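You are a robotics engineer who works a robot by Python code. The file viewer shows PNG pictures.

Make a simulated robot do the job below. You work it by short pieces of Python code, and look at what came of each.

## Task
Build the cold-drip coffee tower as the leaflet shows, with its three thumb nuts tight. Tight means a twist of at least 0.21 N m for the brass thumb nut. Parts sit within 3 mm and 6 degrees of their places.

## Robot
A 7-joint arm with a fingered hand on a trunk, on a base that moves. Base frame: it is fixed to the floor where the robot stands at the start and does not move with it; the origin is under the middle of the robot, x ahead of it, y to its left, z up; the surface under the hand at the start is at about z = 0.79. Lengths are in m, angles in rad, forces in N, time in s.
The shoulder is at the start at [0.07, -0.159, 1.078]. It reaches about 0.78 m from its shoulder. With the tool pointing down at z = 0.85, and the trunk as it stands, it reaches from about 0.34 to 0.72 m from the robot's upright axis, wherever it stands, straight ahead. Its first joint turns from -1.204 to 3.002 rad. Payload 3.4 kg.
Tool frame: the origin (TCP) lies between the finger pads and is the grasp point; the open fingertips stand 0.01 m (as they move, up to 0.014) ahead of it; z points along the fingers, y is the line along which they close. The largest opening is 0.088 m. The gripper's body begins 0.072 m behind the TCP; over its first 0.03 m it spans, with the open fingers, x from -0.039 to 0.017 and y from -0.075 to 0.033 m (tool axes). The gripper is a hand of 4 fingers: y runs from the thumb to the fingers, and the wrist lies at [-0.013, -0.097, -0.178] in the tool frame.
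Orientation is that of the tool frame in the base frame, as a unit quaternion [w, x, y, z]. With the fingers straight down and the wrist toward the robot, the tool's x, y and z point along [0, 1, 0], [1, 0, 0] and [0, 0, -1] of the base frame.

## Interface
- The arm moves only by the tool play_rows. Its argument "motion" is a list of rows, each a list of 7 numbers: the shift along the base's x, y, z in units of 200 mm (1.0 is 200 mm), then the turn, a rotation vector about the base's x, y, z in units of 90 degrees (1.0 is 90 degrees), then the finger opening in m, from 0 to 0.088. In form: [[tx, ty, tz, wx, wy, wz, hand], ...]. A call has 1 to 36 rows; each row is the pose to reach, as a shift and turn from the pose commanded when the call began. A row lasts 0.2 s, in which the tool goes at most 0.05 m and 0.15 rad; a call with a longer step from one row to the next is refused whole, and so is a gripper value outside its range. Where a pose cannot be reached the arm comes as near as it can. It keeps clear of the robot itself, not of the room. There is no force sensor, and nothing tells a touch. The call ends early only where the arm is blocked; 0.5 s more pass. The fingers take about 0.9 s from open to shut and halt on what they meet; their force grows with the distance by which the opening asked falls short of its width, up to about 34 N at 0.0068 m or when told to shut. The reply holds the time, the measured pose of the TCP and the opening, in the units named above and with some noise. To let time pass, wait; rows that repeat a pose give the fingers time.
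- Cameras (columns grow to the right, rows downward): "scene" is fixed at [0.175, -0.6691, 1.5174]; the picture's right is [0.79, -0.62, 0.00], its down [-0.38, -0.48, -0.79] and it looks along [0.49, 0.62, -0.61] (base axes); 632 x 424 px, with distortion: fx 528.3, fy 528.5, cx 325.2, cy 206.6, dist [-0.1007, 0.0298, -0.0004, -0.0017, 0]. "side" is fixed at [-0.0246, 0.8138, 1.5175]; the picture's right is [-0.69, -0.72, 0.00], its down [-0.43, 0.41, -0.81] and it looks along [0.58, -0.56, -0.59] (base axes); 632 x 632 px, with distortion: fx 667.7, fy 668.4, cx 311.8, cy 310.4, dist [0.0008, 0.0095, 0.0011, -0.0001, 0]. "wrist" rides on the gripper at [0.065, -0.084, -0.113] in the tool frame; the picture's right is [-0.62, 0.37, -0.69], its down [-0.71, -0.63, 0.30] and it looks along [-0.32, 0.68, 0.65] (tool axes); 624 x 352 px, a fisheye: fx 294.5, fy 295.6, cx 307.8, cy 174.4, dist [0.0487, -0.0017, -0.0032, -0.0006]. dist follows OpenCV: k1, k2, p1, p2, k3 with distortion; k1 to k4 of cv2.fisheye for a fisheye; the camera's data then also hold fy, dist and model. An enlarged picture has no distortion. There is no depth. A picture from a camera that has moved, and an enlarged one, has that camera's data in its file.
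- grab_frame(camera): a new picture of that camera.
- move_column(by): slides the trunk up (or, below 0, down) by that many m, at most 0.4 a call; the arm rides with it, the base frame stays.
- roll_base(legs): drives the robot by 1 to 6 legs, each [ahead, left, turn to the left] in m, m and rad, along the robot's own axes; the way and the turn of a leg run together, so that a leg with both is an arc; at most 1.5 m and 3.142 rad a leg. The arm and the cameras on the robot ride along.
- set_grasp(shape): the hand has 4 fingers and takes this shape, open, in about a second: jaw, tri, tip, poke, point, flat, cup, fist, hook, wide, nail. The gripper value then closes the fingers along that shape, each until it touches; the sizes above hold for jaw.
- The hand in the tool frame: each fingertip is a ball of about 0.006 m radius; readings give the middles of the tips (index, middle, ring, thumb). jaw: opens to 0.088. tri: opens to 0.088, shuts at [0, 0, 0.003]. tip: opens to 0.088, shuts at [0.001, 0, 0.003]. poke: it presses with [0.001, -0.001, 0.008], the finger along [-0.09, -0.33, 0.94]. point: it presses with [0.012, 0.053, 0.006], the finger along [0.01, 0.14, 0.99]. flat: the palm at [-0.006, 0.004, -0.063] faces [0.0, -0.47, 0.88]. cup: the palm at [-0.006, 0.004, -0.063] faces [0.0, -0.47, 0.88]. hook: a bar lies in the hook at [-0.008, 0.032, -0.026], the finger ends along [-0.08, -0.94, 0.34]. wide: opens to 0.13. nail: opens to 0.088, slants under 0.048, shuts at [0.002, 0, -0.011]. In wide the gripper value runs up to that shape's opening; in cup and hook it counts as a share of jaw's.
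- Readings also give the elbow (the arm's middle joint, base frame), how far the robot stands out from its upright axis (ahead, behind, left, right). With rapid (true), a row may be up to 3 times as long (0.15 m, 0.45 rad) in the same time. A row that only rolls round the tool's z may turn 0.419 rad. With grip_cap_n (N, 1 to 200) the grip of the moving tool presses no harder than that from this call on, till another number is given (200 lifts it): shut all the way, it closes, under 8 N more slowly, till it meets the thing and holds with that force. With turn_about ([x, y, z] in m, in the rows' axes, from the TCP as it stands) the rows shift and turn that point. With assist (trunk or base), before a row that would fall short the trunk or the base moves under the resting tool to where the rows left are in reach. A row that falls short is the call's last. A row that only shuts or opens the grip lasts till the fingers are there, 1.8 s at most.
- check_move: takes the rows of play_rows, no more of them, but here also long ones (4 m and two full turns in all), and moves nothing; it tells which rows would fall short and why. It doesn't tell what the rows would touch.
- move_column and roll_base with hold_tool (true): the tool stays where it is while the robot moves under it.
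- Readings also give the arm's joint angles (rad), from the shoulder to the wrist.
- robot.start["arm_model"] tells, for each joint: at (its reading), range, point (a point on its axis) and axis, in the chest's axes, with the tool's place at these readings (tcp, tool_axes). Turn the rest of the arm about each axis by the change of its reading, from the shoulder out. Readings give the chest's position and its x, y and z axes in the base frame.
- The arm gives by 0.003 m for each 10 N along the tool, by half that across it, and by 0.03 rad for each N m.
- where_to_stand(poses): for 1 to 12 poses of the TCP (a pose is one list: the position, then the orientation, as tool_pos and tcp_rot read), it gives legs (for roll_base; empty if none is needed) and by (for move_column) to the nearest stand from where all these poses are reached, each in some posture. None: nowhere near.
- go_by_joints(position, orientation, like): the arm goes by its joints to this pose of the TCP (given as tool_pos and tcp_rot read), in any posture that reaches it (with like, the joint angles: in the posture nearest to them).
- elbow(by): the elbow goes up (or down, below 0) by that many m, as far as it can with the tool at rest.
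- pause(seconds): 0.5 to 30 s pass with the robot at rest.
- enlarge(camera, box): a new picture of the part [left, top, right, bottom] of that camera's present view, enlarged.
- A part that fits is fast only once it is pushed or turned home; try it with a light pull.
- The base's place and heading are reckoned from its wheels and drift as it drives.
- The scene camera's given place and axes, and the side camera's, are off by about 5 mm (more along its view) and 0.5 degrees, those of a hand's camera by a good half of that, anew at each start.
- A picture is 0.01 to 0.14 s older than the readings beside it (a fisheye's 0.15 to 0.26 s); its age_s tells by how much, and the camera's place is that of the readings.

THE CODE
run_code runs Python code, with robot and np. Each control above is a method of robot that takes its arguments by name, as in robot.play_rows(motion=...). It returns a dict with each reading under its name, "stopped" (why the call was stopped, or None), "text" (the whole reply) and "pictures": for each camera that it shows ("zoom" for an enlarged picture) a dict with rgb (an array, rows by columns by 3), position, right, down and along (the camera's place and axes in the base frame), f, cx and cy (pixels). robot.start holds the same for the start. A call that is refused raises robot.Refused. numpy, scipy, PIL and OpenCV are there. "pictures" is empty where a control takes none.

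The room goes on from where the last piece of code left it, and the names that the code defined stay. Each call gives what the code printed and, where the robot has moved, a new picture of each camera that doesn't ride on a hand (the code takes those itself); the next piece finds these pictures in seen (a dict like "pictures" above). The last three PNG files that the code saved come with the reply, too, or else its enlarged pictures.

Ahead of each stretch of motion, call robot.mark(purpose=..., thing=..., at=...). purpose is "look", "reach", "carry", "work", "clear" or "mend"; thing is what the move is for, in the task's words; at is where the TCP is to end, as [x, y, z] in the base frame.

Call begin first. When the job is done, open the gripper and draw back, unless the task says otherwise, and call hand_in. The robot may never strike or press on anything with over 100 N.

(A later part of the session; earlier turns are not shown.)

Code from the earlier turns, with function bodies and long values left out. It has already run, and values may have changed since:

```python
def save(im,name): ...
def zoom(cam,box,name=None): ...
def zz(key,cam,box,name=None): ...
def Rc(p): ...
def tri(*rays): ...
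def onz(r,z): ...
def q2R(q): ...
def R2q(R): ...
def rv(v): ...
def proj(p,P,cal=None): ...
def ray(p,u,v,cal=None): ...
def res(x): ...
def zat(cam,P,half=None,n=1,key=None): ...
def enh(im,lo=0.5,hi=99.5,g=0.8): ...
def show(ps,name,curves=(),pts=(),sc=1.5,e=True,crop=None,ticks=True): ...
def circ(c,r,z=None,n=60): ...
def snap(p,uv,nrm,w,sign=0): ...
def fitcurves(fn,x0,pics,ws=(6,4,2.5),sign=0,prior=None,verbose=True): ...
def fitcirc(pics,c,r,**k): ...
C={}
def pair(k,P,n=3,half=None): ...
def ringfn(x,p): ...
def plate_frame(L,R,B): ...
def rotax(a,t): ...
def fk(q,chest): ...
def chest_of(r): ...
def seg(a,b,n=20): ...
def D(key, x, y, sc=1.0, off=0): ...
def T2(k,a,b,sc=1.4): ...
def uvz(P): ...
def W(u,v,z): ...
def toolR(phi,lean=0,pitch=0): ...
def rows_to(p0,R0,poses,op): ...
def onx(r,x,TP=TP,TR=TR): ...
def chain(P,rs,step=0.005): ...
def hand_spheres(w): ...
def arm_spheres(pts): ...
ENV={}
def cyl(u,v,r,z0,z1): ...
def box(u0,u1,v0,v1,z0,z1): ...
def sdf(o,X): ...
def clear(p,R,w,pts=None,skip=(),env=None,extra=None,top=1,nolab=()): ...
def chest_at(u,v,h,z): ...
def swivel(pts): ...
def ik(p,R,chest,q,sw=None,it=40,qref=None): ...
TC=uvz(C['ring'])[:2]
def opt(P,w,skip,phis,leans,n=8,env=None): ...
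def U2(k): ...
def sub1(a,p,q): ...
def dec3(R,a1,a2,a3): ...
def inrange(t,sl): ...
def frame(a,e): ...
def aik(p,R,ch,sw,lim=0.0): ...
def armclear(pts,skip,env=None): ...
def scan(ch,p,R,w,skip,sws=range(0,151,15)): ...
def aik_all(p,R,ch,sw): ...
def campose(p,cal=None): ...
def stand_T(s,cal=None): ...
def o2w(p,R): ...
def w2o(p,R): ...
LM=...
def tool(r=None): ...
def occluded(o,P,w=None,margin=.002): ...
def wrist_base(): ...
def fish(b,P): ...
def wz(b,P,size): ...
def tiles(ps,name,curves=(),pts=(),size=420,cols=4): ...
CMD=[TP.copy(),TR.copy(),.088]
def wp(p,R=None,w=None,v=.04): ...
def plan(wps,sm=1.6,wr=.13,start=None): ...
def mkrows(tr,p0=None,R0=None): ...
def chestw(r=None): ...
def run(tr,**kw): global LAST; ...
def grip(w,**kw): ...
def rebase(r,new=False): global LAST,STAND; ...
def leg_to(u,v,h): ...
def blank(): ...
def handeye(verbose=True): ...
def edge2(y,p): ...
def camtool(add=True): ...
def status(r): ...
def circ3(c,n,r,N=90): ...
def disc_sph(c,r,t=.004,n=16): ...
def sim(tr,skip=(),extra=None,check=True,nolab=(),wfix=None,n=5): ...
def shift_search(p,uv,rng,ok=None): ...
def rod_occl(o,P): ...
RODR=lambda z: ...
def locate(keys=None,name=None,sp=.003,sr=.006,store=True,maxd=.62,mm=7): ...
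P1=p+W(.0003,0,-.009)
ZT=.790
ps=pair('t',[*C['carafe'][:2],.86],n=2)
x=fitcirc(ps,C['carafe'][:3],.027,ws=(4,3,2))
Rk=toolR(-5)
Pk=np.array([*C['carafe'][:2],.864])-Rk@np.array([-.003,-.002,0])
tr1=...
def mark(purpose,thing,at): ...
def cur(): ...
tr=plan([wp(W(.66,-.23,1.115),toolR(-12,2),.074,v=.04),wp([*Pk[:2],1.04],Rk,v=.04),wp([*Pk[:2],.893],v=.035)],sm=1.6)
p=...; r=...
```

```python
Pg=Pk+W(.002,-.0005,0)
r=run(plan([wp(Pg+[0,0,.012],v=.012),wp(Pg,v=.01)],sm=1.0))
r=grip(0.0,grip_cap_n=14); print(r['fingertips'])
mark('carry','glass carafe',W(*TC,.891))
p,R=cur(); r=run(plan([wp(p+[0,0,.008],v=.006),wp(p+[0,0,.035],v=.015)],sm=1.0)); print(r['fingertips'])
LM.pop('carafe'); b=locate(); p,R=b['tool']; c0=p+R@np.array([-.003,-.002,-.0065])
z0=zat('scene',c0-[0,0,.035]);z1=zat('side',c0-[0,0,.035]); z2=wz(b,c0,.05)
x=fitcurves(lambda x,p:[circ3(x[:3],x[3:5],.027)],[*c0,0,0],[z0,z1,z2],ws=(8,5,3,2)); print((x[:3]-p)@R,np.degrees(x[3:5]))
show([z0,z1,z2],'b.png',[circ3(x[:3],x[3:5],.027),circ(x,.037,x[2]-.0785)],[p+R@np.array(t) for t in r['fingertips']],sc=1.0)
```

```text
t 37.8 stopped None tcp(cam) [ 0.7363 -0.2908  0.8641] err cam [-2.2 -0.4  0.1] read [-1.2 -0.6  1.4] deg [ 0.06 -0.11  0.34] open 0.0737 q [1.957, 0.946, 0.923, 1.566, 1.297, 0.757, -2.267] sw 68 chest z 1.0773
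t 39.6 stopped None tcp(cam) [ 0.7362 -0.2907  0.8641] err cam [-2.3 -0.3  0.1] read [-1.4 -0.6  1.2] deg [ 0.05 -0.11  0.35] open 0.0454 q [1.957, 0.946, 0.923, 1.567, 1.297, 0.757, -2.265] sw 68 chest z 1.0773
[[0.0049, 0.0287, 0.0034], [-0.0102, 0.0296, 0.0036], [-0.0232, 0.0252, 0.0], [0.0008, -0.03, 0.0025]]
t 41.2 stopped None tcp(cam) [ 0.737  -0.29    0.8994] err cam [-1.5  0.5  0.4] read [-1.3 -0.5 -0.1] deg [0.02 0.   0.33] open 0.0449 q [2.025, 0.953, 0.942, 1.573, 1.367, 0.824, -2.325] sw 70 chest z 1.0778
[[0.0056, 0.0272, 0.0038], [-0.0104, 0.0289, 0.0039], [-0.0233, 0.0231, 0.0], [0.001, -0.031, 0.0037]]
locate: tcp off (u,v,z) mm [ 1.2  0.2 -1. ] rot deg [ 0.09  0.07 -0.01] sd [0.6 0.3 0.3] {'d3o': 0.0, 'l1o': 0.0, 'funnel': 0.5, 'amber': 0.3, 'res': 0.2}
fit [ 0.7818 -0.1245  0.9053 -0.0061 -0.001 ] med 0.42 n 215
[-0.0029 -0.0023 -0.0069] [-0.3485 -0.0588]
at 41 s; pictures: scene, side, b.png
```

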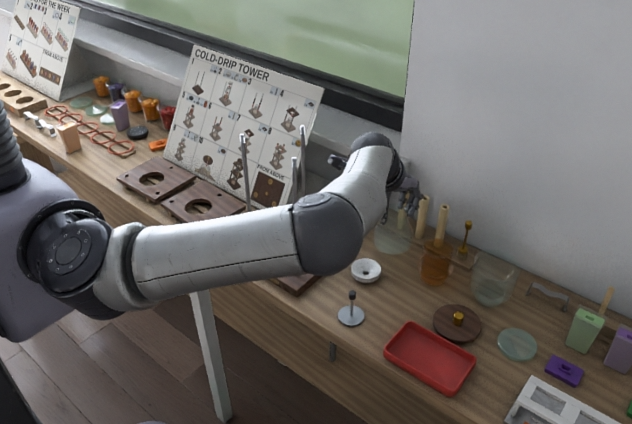

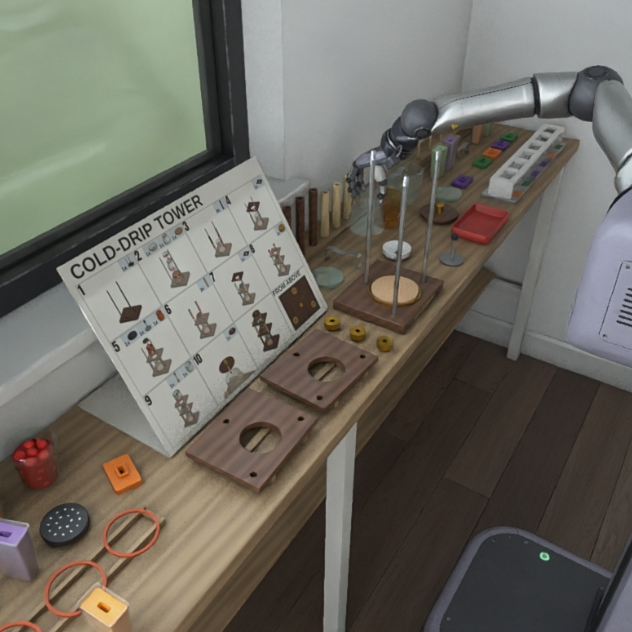

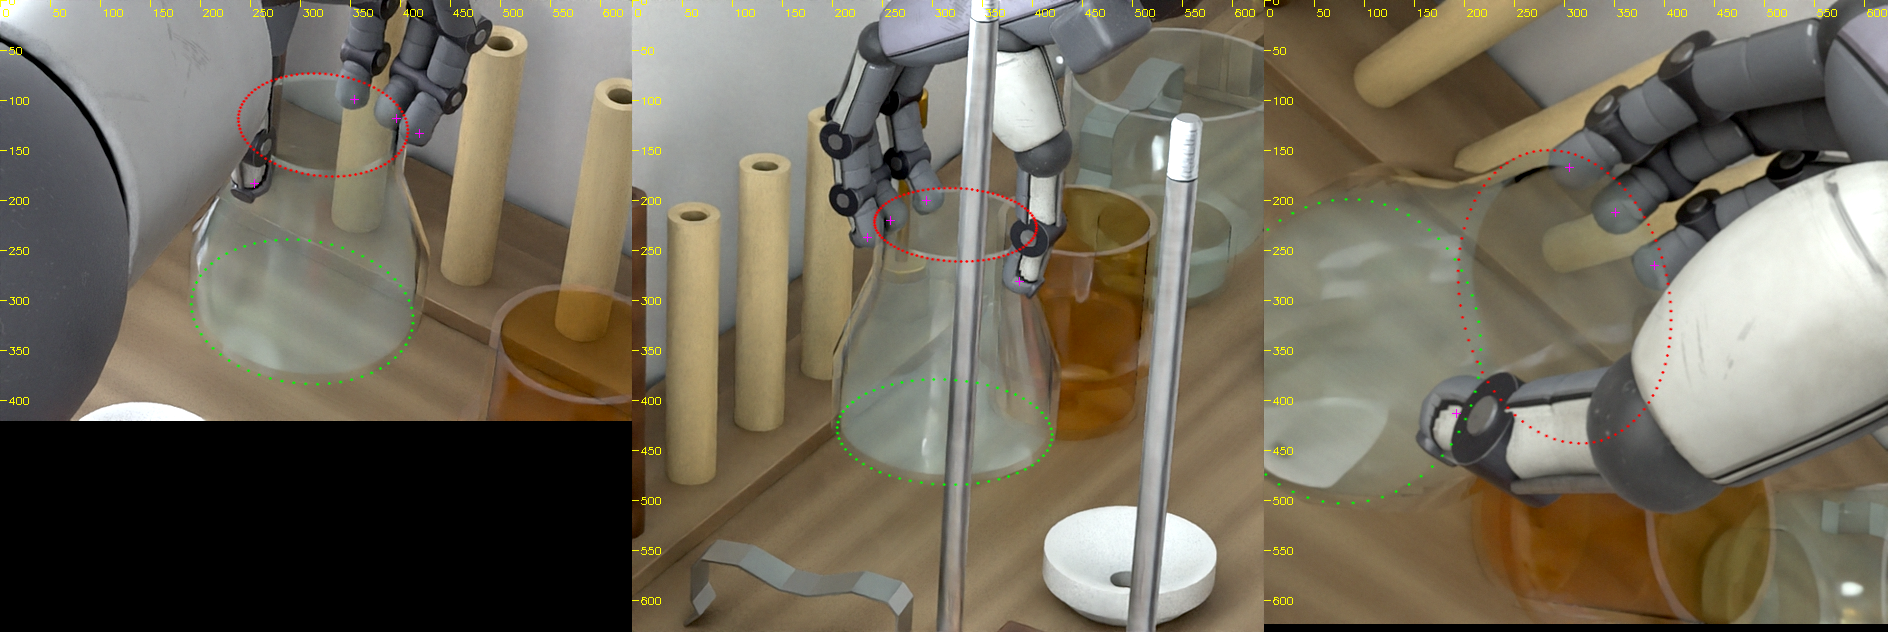

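```python
for k in('carafe','carafe2'): ENV.pop(k)
off=np.array([-.0029,-.0023,-.0069])
held=np.vstack([disc_sph(off+[0,0,z],r_) for z,r_ in((.004,.027),(.03,.033),(.05,.038),(.076,.038))])
Rp=toolR(-18,0); Pp=W(*TC,.9)-Rp@off*[1,1,0]+W(.0005,-.0005,0)
p,R=cur()
tr=plan([wp(p+[0,0,.06],v=.03),wp(W(.72,-.275,1.13),toolR(-8),v=.04),wp(W(.66,-.21,1.18),toolR(-14),v=.04),wp([*Pp[:2],1.18],Rp,v=.035),wp([*Pp[:2],1.14],v=.018),wp([*Pp[:2],.93],v=.033),wp([*Pp[:2],.90],v=.014)],sm=1.7)
if sim(tr,extra=held,wfix=.054,skip=('base',)):
    r=run(tr); print(r['fingertips'])
    b=locate(); p,R=b.get('tool',o2w(*camtool(False))); c0=p+R@off
    z0=zat('scene',c0-[0,0,.035],n=2);z1=zat('side',c0-[0,0,.035],n=2); z2=wz(b,c0-[0,0,.04],.06)
    x=fitcurves(lambda x,p:[circ3(x[:3],[0,0],.027)],[*c0],[z1,z2],ws=(6,4,3,2)); print((x[:3]-p)@R,uvz(x)[:2]-TC,uvz(c0)[:2]-TC)
    show([z0,z1,z2],'b.png',[circ(x,.027),circ(x,.037,x[2]-.0785)],[p+R@np.array(t) for t in r['fingertips']],sc=1.0)
```

```text
25 rows; hand [(0.0102, 'rodB', 'index', 18), (0.014, 'rodL', 'flange', 20), (0.0247, 'rodR', 'flange', 21), (0.0264, 'amber', 'held', 0), (0.0284, 'funnel', 'held', 0)] arm (0.025, 'rodL', 23) q [ 2.24  0.73  0.86  2.25  1.14  1.22 -1.26] sw 60 e 0.0001 limit margin 0.26 (4, 24)
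check: every row is in reach
t 46.6 stopped None tcp(cam) [ 0.5897 -0.1353  0.9   ] err cam [-1.3  0.6  0. ] read [-1.2  0.1  0.3] deg [-0.04 -0.23  0.27] open 0.0437 q [2.241, 0.738, 0.866, 2.26, 1.136, 1.227, -1.265] sw 60 chest z 1.077
[[0.0043, 0.0264, 0.0034], [-0.0088, 0.027, 0.0047], [-0.0233, 0.0231, 0.0], [0.001, -0.0305, 0.002]]
locate: tcp off (u,v,z) mm [-0.1  0.5  3.1] rot deg [ 0.05  0.07 -0.09] sd [0.2 0.3 0.2] {'nut1': 0.2, 'nut2': 0.1, 'nut3': 0.3, 'd2o': 0.2, 'd3o': 0.3, 'filt': 0.6, 'ring': 0.5}
fit [ 0.6021 -0.006   0.9091] med 0.67 n 136
[-0.0037 -0.0024 -0.0059] [-0.0013 -0.0001] [-0.001   0.0006]
at 47 s; pictures: scene, side, b.png
```

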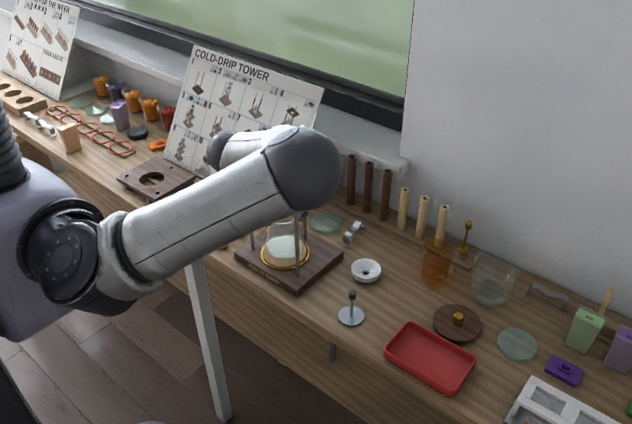

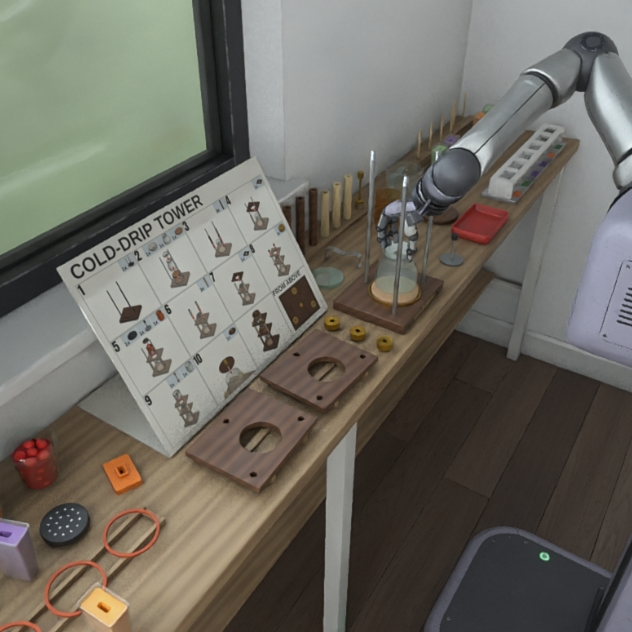

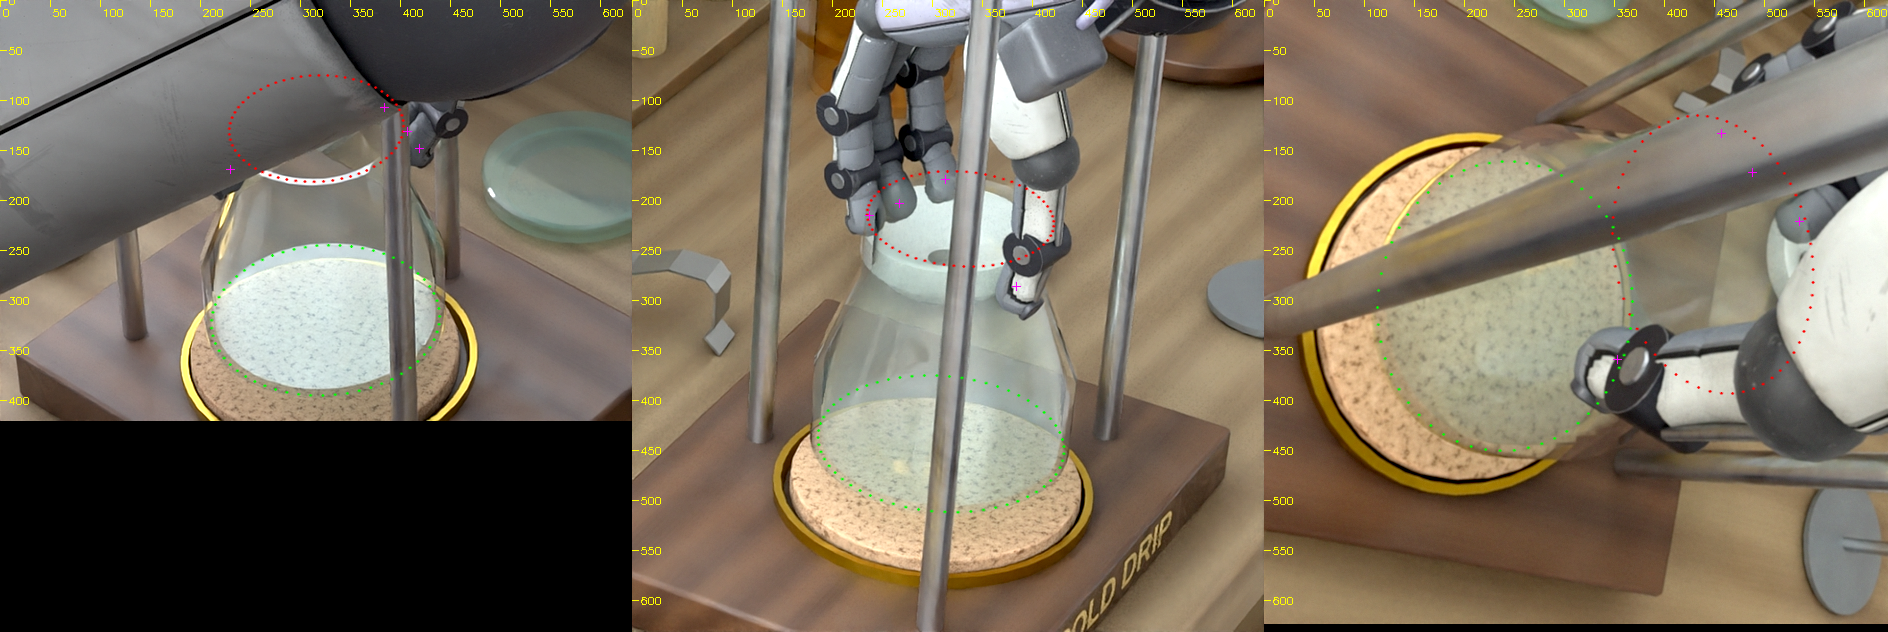

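```python
p,R=cur(); r=run(plan([wp(p+W(.0005,0,-.0115),v=.004)],sm=1.0))
mark('clear','glass carafe',[*p[:2],1.105])
r=grip(.072); print(r['fingertips'])
p,R=cur()
r=run(plan([wp(p+[0,0,.03],v=.012),wp([*p[:2],1.105],v=.042)],sm=1.4))
c0=W(*TC,.8985); ps=pair('t',c0-[0,0,.035],n=3); b=locate(); z2=wz(b,c0-[0,0,.03],.06)
x=fitcirc(ps+[z2],c0,.027,ws=(8,5,3,2)); print(uvz(x)[:2]-TC)
show(ps+[z2],'b.png',[circ(x,.027),circ(x,.037,x[2]-.0785)],sc=1.0)
```

```text
t 47.7 stopped None tcp(cam) [ 0.5888 -0.1353  0.8916] err cam [-2.8  0.6  3.1] read [-2.   0.4  2.7] deg [ 0.05 -0.29  0.17] open 0.0437 q [2.218, 0.73, 0.853, 2.257, 1.107, 1.218, -1.244] sw 60 chest z 1.0784
t 48.9 stopped None tcp(cam) [ 0.5913 -0.1351  0.8903] err cam [-0.3  0.8  1.8] read [-1.2  0.2  0.2] deg [ 0.12 -0.07  0.17] open 0.0725 q [2.215, 0.728, 0.85, 2.255, 1.103, 1.215, -1.241] sw 60 chest z 1.0783
[[0.0055, 0.0419, 0.0027], [-0.0093, 0.0426, 0.0035], [-0.0223, 0.0412, -0.0003], [0.0001, -0.0426, 0.0027]]
t 51.8 stopped None tcp(cam) [ 0.5896 -0.1348  1.1069] err cam [-2.   1.1  1.9] read [-1.8  1.   1.1] deg [ 0.03 -0.1   0.23] open 0.0727 q [2.583, 0.742, 1.124, 1.976, 1.693, 1.47, -1.735] sw 62 chest z 1.0781
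locate: tcp off (u,v,z) mm [ 0.3 -0.   0.4] rot deg [ 0.14 -0.01  0.01] sd [0.6 0.4 0.3] {'nut1': 0.3, 'nut2': 0.1, 'nut3': 0.3, 'd1o': 0.1, 'd2o': 0.1, 'd3o': 0.2, 'l1o': 0.2, 'funnel': 0.1, 'filt': 0.8, 'ring': 0.1, 'amber': 3.0}
fit [ 0.6027 -0.0053  0.8985  0.027 ] med 0.27 n 259
[-0.0006  0.0004]
at 52 s; pictures: scene, side, b.png
```

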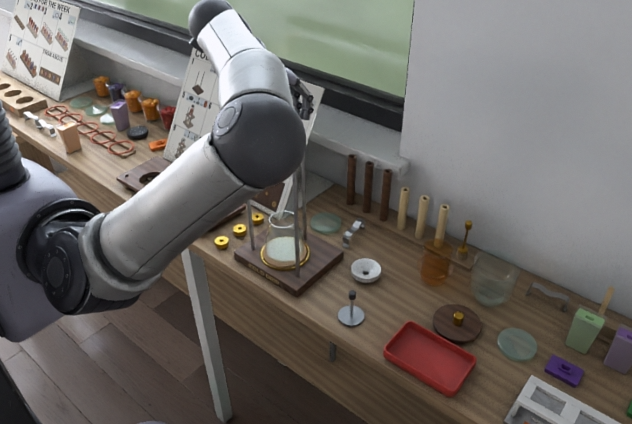

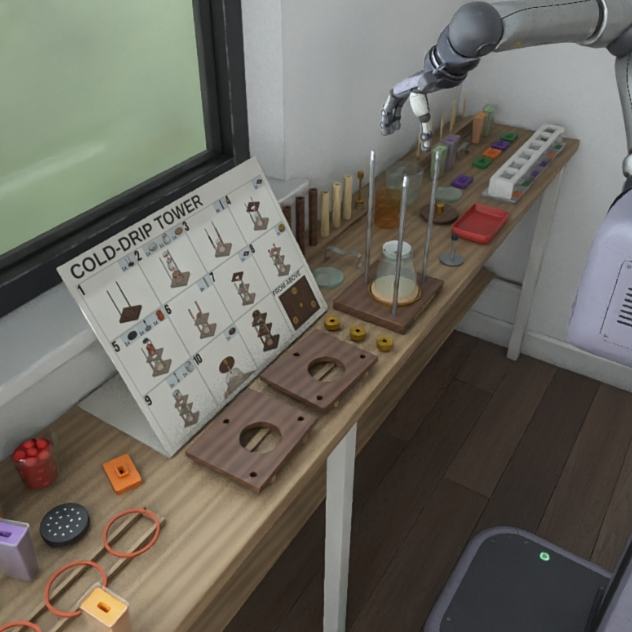

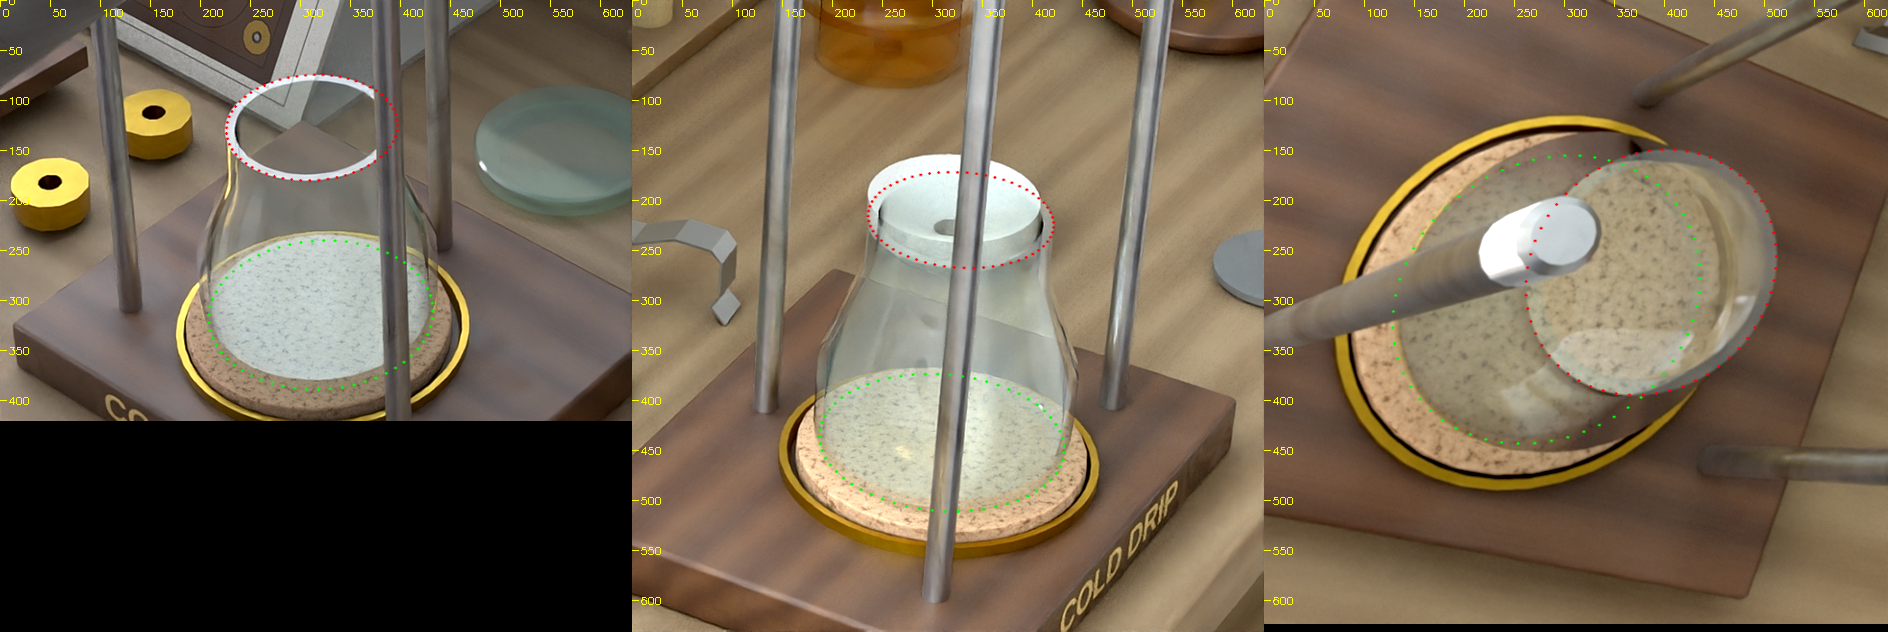

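```python
C['carafe_t']=x.copy(); ENV['carafe']=cyl(*TC,.038,.8,.865); ENV['carafe2']=cyl(*TC,.028,.8,.8985)
z0=zat('scene',C['funnel'][:3],n=2); z2=wz(b,C['funnel'][:3],.04)
x=fitcurves(lambda x,p:[circ([x[0],x[1],.8082],.029,n=90)],C['funnel'][:2],[z0,z2],ws=(8,4,2)); print(x-C['funnel'][:2]); C['funnel'][:2]=x; LM['funnel'][:2]=x
Rk=toolR(25); Pk=np.array([*x,.806])-Rk@np.array([-.003,-.002,0])+W(.0015,-.0005,0)
mark('reach','white funnel',Pk)
tr=plan([wp(W(.64,-.25,1.115),toolR(8),.078,v=.04),wp([*Pk[:2],1.04],Rk,v=.04),wp([*Pk[:2],.87],v=.04),wp([*Pk[:2],.83],v=.018)],sm=1.6)
if sim(tr):
    r=run(tr); b=locate(name='a.png'); p,R=b.get('tool',o2w(*camtool(False))); print((C['funnel'][:3]-p)@R, uvz(p-cur()[0]))
```

```text
fit [ 0.7049 -0.1342] med 0.24 n 180
[-0.0001 -0.    ]
14 rows; hand [(0.0174, 'funnel', 'thumb', 13), (0.0274, 'rodB', 'index', 0), (0.0305, 'table', 'middle', 13), (0.0347, 'rodR', 'thumb', 2), (0.0405, 'clip', 'index', 13)] arm (0.089, 'rodR', 10) q [ 1.89  1.22  0.96  1.78  1.53  0.61 -3.  ] sw 74 e 0.0022 limit margin 0.0 (7, 6)
check: would fall short: row 7, 8, 9 (row 7: joint 7 at its end (1 is at the shoulder); short by 0.011 m and 0.017 rad; another posture of the arm reaches the last pose; with assist the robot looks for a place from which the rows are in reach)
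at 52 s; pictures: scene, side, 367_zoom.png, 368_zoom.png, 369_zoom.png
```

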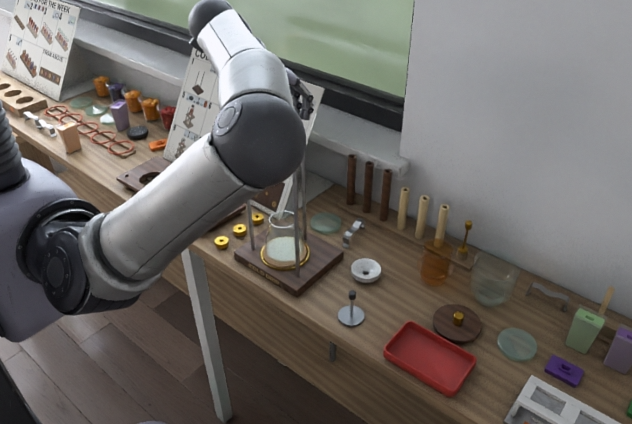

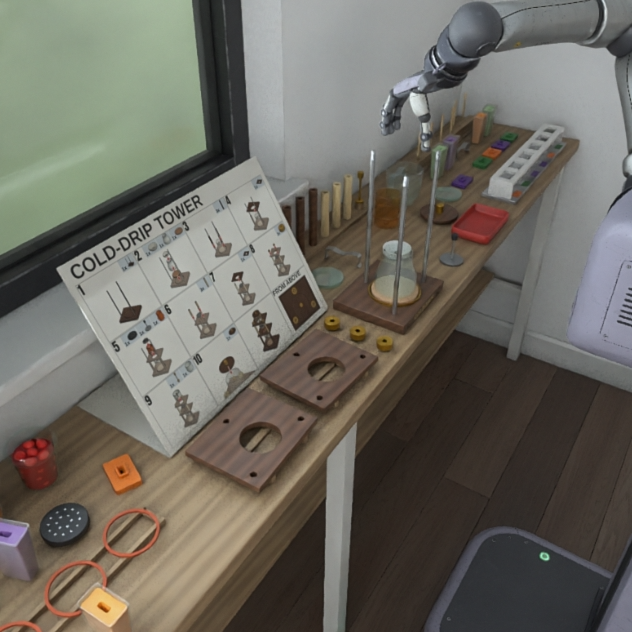

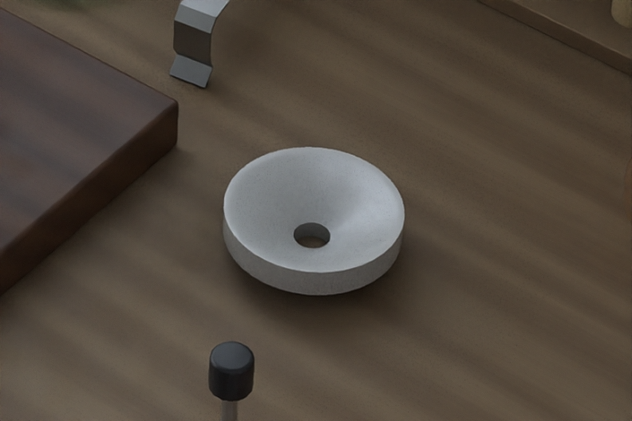

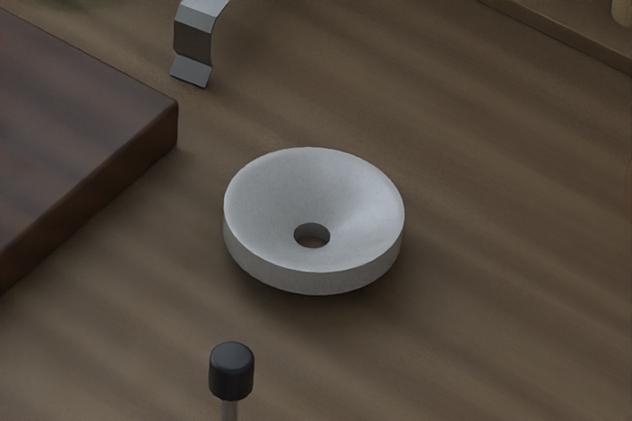

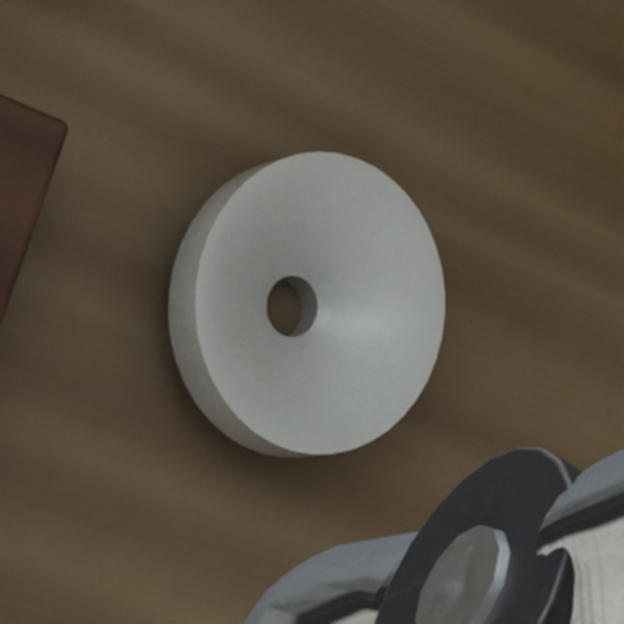

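```python
for phi in(-25,-15,0,10,15):
    Rk=toolR(phi,6); Pk=np.array([*C['funnel'][:2],.806])-Rk@np.array([-.003,-.002,0])+W(.0015,-.0005,0)
    tr=plan([wp(W(.64,-.25,1.115),toolR((phi-18)/2,4),.078,v=.04),wp([*Pk[:2],1.04],Rk,v=.04),wp([*Pk[:2],.87],v=.04),wp([*Pk[:2],.806],v=.018)],sm=1.6)
    print(phi); sim(tr,skip=('funnel','table'),check=False,n=3)
blank()
```

```text
-25
15 rows; hand [(0.0197, 'rodR', 'cam', 8), (0.027, 'carafe2', 'cam', 14), (0.0289, 'rodB', 'index', 0)] arm (0.025, 'rodR', 9) q [ 1.99  1.05  0.73  1.91  0.86  0.87 -1.47] sw 65 e 0.0001 limit margin 0.39 (1, 0)
-15
15 rows; hand [(0.005, 'rodR', 'cam', 8), (0.0287, 'rodB', 'index', 0), (0.0334, 'carafe2', 'cam', 14)] arm (0.042, 'rodR', 9) q [ 1.98  1.11  0.76  1.89  0.9   0.75 -1.7 ] sw 67 e 0.0001 limit margin 0.39 (1, 0)
0
15 rows; hand [(0.0054, 'rodR', 'cam', 8), (0.0284, 'rodB', 'index', 0), (0.0465, 'amber', 'ring', 12)] arm (0.068, 'rodR', 9) q [ 1.95  1.17  0.8   1.84  1.09  0.59 -2.15] sw 69 e 0.0002 limit margin 0.39 (1, 0)
10
15 rows; hand [(0.0204, 'rodR', 'cam', 8), (0.0282, 'rodB', 'index', 0), (0.0434, 'filt', 'thumb', 14)] arm (0.084, 'rodR', 9) q [ 1.93  1.18  0.82  1.79  1.33  0.52 -2.54] sw 69 e 0.0001 limit margin 0.25 (7, 6)
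15
15 rows; hand [(0.0281, 'rodB', 'index', 0), (0.0294, 'rodR', 'cam', 8), (0.0421, 'filt', 'thumb', 14)] arm (0.092, 'rodR', 9) q [ 1.91  1.19  0.84  1.76  1.48  0.5  -2.76] sw 69 e 0.0001 limit margin 0.12 (7, 6)
at 52 s; pictures: none, as the robot has not moved
```

```python
phi=11; Rk=toolR(phi,6); Pk=np.array([*C['funnel'][:2],.806])-Rk@np.array([-.003,-.002,0])*[1,1,0]+W(.0015,-.0005,0)
tr=plan([wp(W(.64,-.25,1.115),toolR((phi-18)/2,4),.078,v=.04),wp([*Pk[:2],1.04],Rk,v=.04),wp([*Pk[:2],.87],v=.04),wp([*Pk[:2],.83],v=.018)],sm=1.6)
if sim(tr):
    r=run(tr); b=locate(name='a.png'); p,R=b.get('tool',o2w(*camtool(False))); print((C['funnel'][:3]-p)@R, uvz(p-cur()[0]))
```

```text
14 rows; hand [(0.0173, 'funnel', 'thumb', 13), (0.0222, 'rodR', 'cam', 8), (0.0278, 'rodB', 'index', 0), (0.0296, 'table', 'middle', 13), (0.0506, 'clip', 'index', 13)] arm (0.086, 'rodR', 9) q [ 1.98  1.21  0.84  1.81  1.41  0.58 -2.62] sw 72 e 0.0001 limit margin 0.23 (7, 6)
check: every row is in reach
t 55.9 stopped None tcp(cam) [ 0.6617 -0.2817  0.8306] err cam [0.4 0.8 0.6] read [-0.6  0.8  0.6] deg [ 0.28 -0.04  0.09] open 0.0788 q [1.99, 1.213, 0.846, 1.815, 1.414, 0.585, -2.621] sw 72 chest z 1.0769
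locate: tcp off (u,v,z) mm [ 0.8  0.3 -1.8] rot deg [-0.13 -0.01  0.15] sd [0.7 0.7 0.6] {'funnel': 0.4, 'ring': 1.6}
[-0.0052 -0.0047  0.0201] [ 0.0011  0.001  -0.0012]
at 56 s; pictures: scene, side, a.png
```

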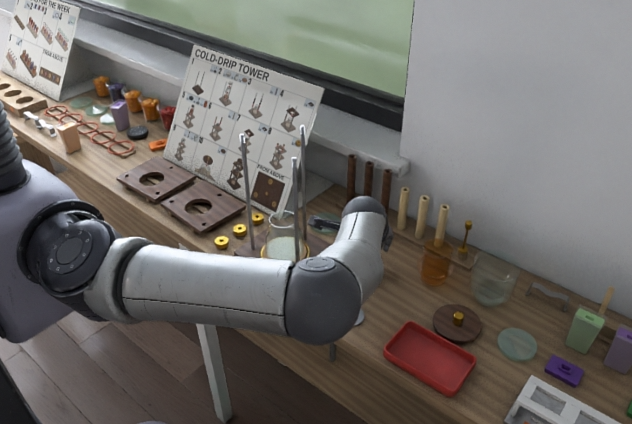

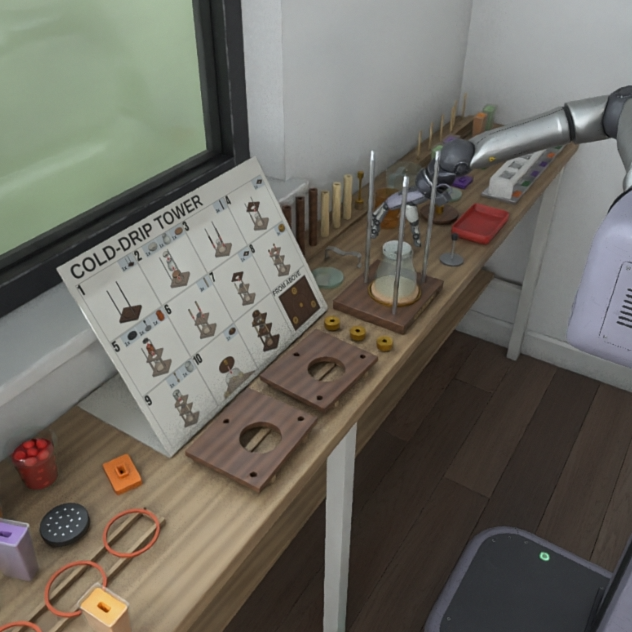

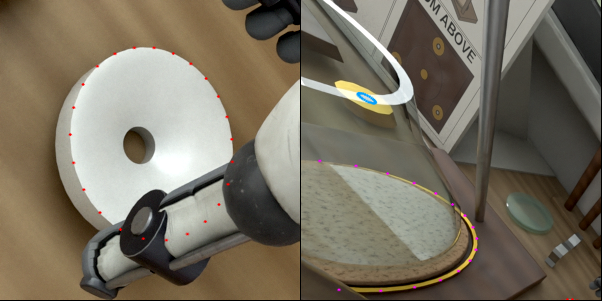

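```python
p,R=cur(); Pg=p-R[:,1]*.0025+[0,0,-.0235]
r=run(plan([wp(Pg+[0,0,.01],v=.01),wp(Pg,v=.008)],sm=1.0))
r=grip(0.0,grip_cap_n=10); print(r['fingertips'])
mark('carry','white funnel',W(*TC,.908))
p,R=cur(); r=run(plan([wp(p+[0,0,.008],v=.006),wp(p+[0,0,.05],v=.018)],sm=1.0)); print(r['fingertips'])
LM.pop('funnel'); ENV.pop('funnel'); b=wrist_base(); p,R=o2w(*camtool(False)); c0=p+R@np.array([-.003,-.002,-.003])
z1=zat('side',c0); z2=wz(b,c0,.045)
x=fitcurves(lambda x,p:[circ3(x[:3],x[3:5],.029)],[*c0,0,0],[z2],ws=(12,8,5,3,2),prior=lambda y:(y[3:5])/.03); print((x[:3]-p)@R,np.degrees(x[3:5]))
show([z1,z2],'b.png',[circ3(x[:3],x[3:5],.029)],[p+R@np.array(t) for t in r['fingertips']],sc=1.4)
```

```text
t 57.1 stopped None tcp(cam) [ 0.6568 -0.2817  0.8067] err cam [-2.   1.3  0.2] read [-1.3  2.5  1.1] deg [0.29 0.03 0.12] open 0.0788 q [1.943, 1.201, 0.82, 1.81, 1.351, 0.522, -2.569] sw 70 chest z 1.0768
t 59.1 stopped None tcp(cam) [ 0.6568 -0.2816  0.8066] err cam [-2.   1.3  0.1] read [-1.3  2.6  1. ] deg [0.28 0.03 0.12] open 0.0502 q [1.943, 1.201, 0.82, 1.81, 1.351, 0.522, -2.569] sw 70 chest z 1.0768
[[0.005, 0.0276, 0.0034], [-0.0084, 0.0313, 0.0031], [-0.0236, 0.0262, 0.0002], [0.001, -0.0334, 0.003]]
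t 60.6 stopped None tcp(cam) [ 0.6575 -0.2805  0.8575] err cam [-1.3  2.4  1. ] read [-1.6  0.6 -0.1] deg [0.19 0.   0.16] open 0.0498 q [2.065, 1.243, 0.853, 1.85, 1.454, 0.658, -2.646] sw 75 chest z 1.0768
[[0.005, 0.0276, 0.0034], [-0.0088, 0.0295, 0.0033], [-0.0228, 0.0254, -0.0004], [-0.0007, -0.0352, 0.0032]]
fit [ 0.7033 -0.1354  0.8579 -0.0098 -0.0145] med 0.28 n 66
[-0.0052 -0.002  -0.001 ] [-0.5601 -0.8282]
at 61 s; pictures: scene, side, b.png
```

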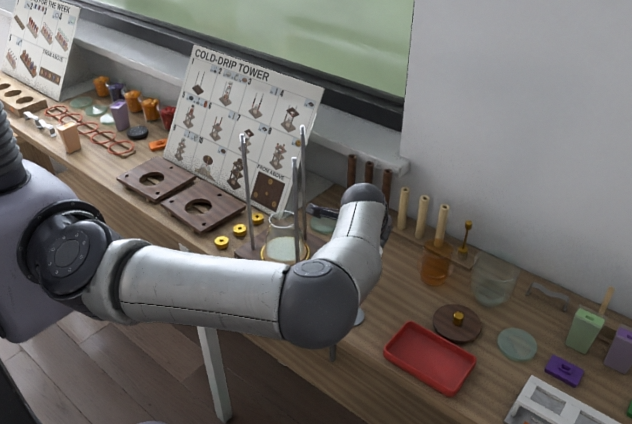

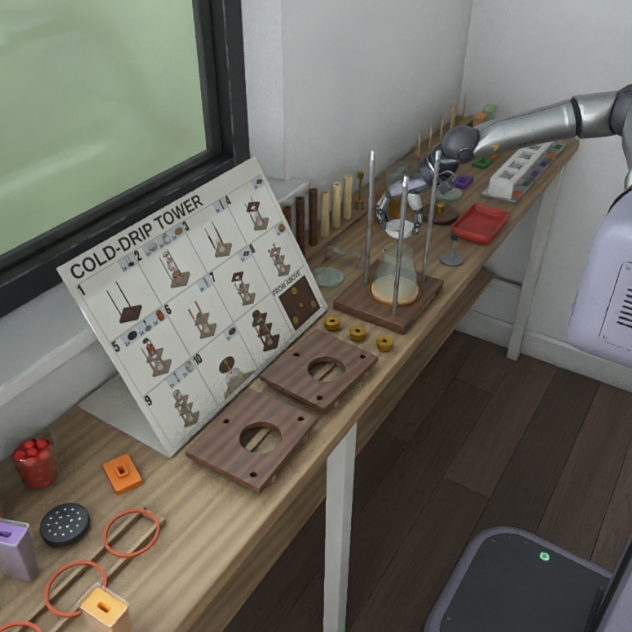

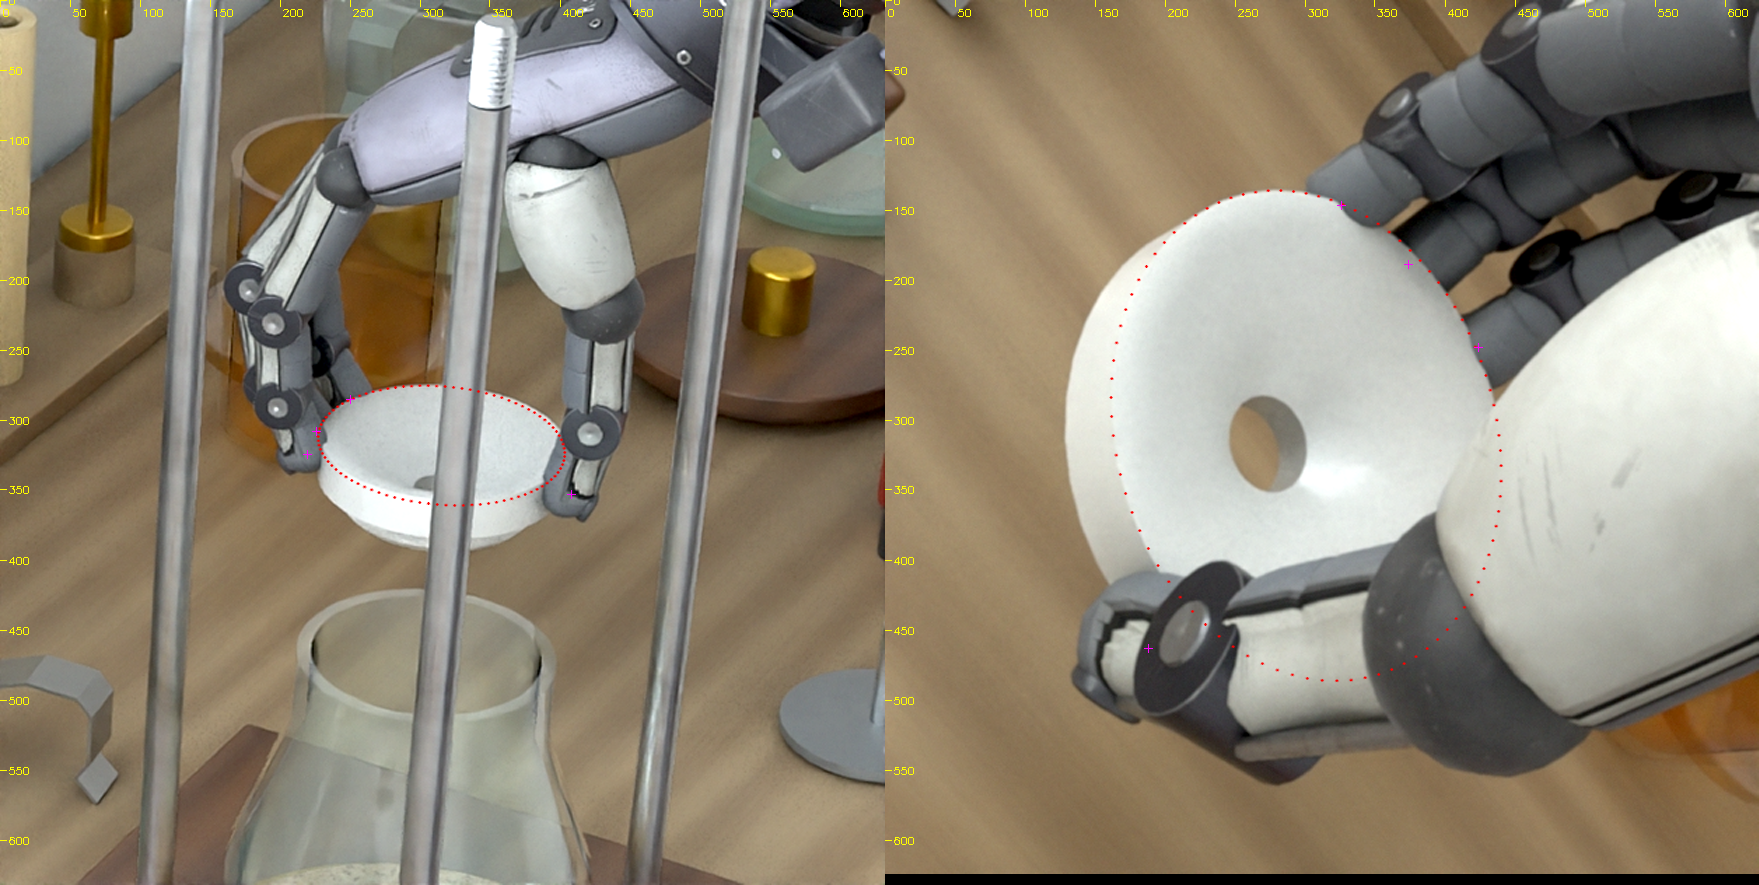

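```python
off=np.array([-.0052,-.002,-.001])
held=np.vstack([disc_sph(off+[0,0,z],r_) for z,r_ in((.005,.029),(.014,.021))])
Rp=toolR(-24,6); Pp=np.array([*C['carafe_t'][:2],.9])-Rp@off*[1,1,0]+W(.001,-.001,0)
p,R=cur()
tr=plan([wp(p+[0,0,.06],v=.03),wp([*p[:2],1.07],toolR(8,6),v=.04),wp(W(.64,-.24,1.125),toolR(-6,6),v=.04),wp([*Pp[:2],1.125],Rp,v=.035),wp([*Pp[:2],1.09],v=.018),wp([*Pp[:2],.95],v=.035),wp([*Pp[:2],.921],v=.014)],sm=1.7)
if sim(tr,extra=held,wfix=.056,skip=('base',)):
    r=run(tr); print(r['fingertips'])
    b=locate(); p,R=b.get('tool',o2w(*camtool(False))); c0=p+R@off
    z0=zat('scene',c0,n=1);z1=zat('side',c0,n=1); z2=wz(b,c0,.05)
    x=fitcurves(lambda x,p:[circ3(x[:3],[0,0],.029)],[*c0],[z1,z2],ws=(6,4,3,2)); print((x[:3]-p)@R,uvz(x-C['carafe_t'][:3]),uvz(c0-C['carafe_t'][:3]))
    show([z0,z1,z2],'b.png',[circ(x,.029),circ(C['carafe_t'],.027)],sc=1.0)
```

```text
21 rows; hand [(0.0033, 'carafe2', 'held', 20), (0.0108, 'rodB', 'index', 14), (0.0181, 'rodL', 'cam', 18), (0.02, 'rodR', 'palm', 16), (0.0368, 'carafe', 'held', 20)] arm (0.035, 'rodL', 20) q [ 2.32  0.76  0.85  2.27  1.19  1.2  -1.16] sw 59 e 0.0001 limit margin 0.25 (4, 20)
check: every row is in reach
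t 65.3 stopped None tcp(cam) [ 0.5896 -0.132   0.9213] err cam [-2.3  2.1  0.3] read [-1.6  2.1  1. ] deg [ 0.22 -0.18  0.06] open 0.0494 q [2.297, 0.771, 0.876, 2.279, 1.178, 1.225, -1.155] sw 61 chest z 1.0778
[[0.0054, 0.0265, 0.0034], [-0.0088, 0.0295, 0.0033], [-0.0228, 0.0254, -0.0004], [-0.0007, -0.0349, 0.0016]]
locate: tcp off (u,v,z) mm [ 1.2 -0.4  1.9] rot deg [-0.   -0.05  0.45] sd [0.2 0.2 0.2] {'nut1': 0.3, 'nut2': 0.2, 'nut3': 0.3, 'd2o': 0.1, 'd3o': 0.1, 'l2o': 0.2, 'filt': 0.3, 'ring': 0.1}
fit [ 0.602 -0.005  0.923] med 0.85 n 134
[-0.0057 -0.0024 -0.0005] [-0.0005  0.0005  0.0246] [0.     0.0007 0.0251]
at 65 s; pictures: scene, side, b.png
```

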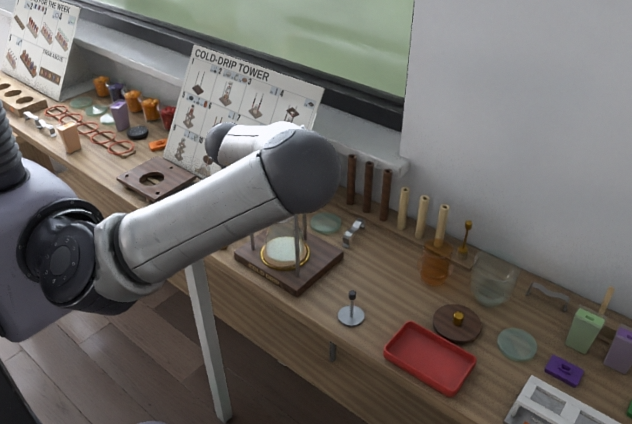

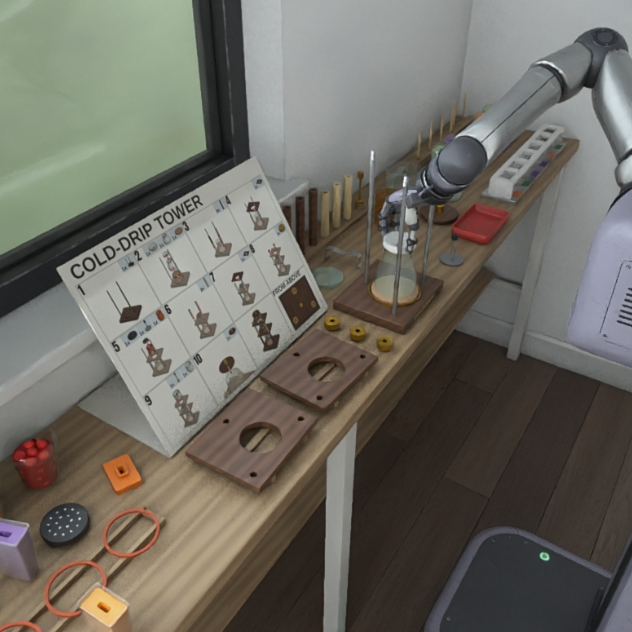

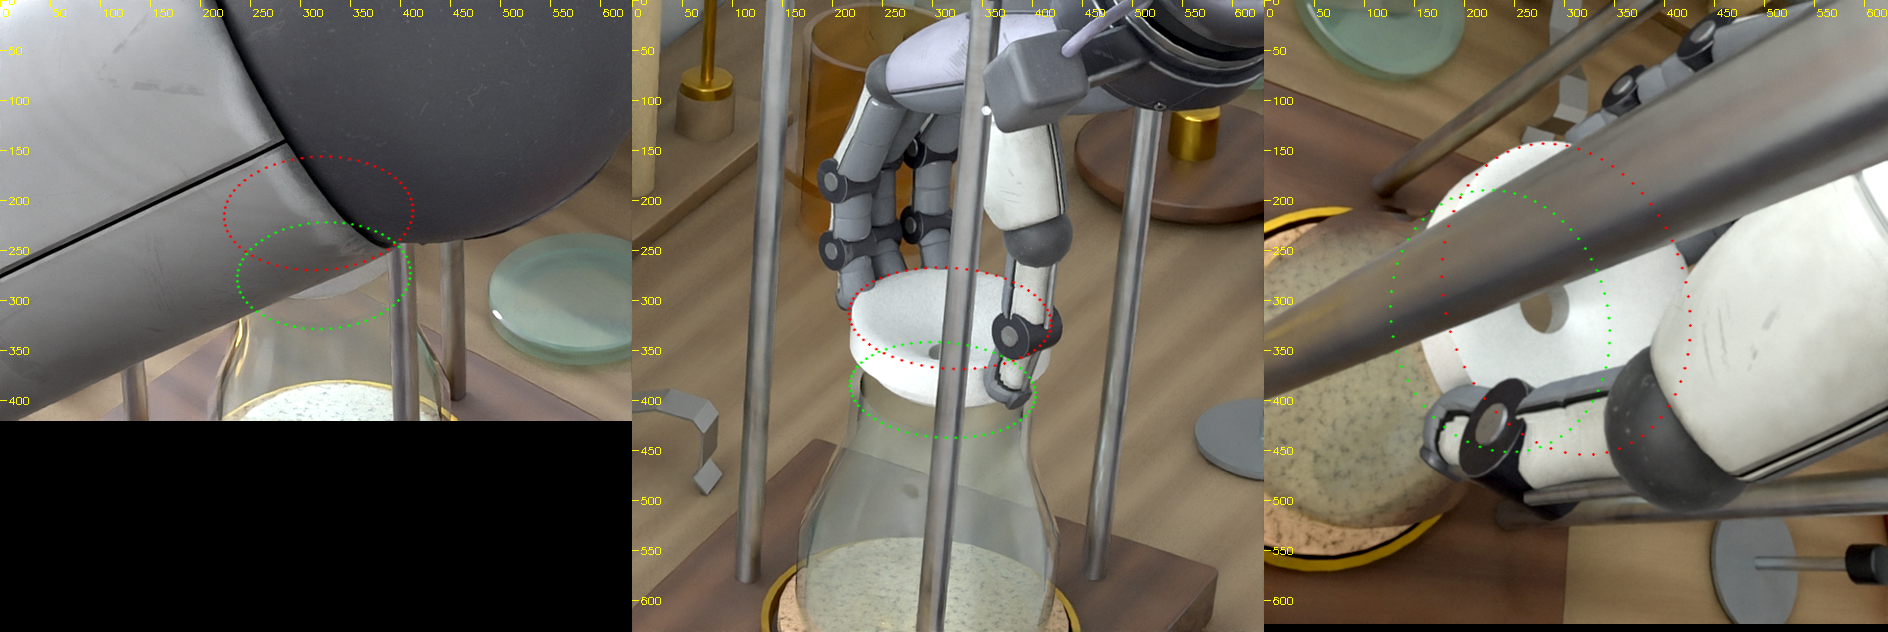

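```python
p,R=cur(); r=run(plan([wp(p+W(.0005,-.0005,-.0142),v=.004)],sm=1.0))
mark('clear','white funnel',[*p[:2],1.105])
r=grip(.074); print(r['fingertips'])
p,R=cur()
r=run(plan([wp(p+[0,0,.02],v=.012),wp([*p[:2],1.11],v=.042)],sm=1.4))
c0=np.array([*C['carafe_t'][:2],.9085]); ps=pair('t',c0-[0,0,.035],n=2); b=locate(); z2=wz(b,c0-[0,0,.03],.06)
x=fitcurves(lambda x,p:[circ3(x[:3],x[3:5],.029)],[*c0,0,0],ps+[z2],ws=(8,5,3,2)); print(uvz(x[:3])[:2]-TC,np.degrees(x[3:5]))
show(ps+[z2],'b.png',[circ3(x[:3],x[3:5],.029),circ(C['carafe_t'],.037,.82)],sc=1.0)
```

```text
t 66.7 stopped None tcp(cam) [ 0.5915 -0.1347  0.908 ] err cam [-0.9 -0.   1.2] read [-0.7  0.1  1.2] deg [ 0.17 -0.19 -0.02] open 0.0494 q [2.267, 0.764, 0.853, 2.279, 1.131, 1.21, -1.126] sw 61 chest z 1.0778
t 67.8 stopped None tcp(cam) [ 0.5913 -0.1345  0.9081] err cam [-1.   0.1  1.3] read [-0.8  0.3  1.3] deg [ 0.15 -0.19  0.  ] open 0.0749 q [2.267, 0.764, 0.853, 2.279, 1.131, 1.211, -1.126] sw 61 chest z 1.0778
[[0.0052, 0.0423, 0.0036], [-0.0086, 0.0433, 0.004], [-0.0232, 0.0425, 0.0008], [0.0005, -0.044, 0.0028]]
t 70.4 stopped None tcp(cam) [ 0.5908 -0.1335  1.1094] err cam [-1.6  1.1 -0.6] read [-2.2  1.1 -0.4] deg [ 0.17 -0.17  0.1 ] open 0.0736 q [2.599, 0.766, 1.119, 1.997, 1.689, 1.454, -1.59] sw 63 chest z 1.0775
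locate: tcp off (u,v,z) mm [-0.4  0.1  0.6] rot deg [ 0.09 -0.01 -0.1 ] sd [0.6 0.4 0.3] {'nut1': 0.2, 'nut2': 0.1, 'nut3': 0.4, 'p1_R': 0.2, 'd1o': 0.1, 'd2o': 0.1, 'd3o': 0.2, 'l1o': 0.1, 'filt': 0.6, 'ring': 0.3, 'amber': 0.5}
fit [ 0.6015 -0.0059  0.9086 -0.0032 -0.0032] med 0.23 n 260
[-0.0018  0.    ] [-0.1843 -0.1836]
at 70 s; pictures: scene, side, b.png
```

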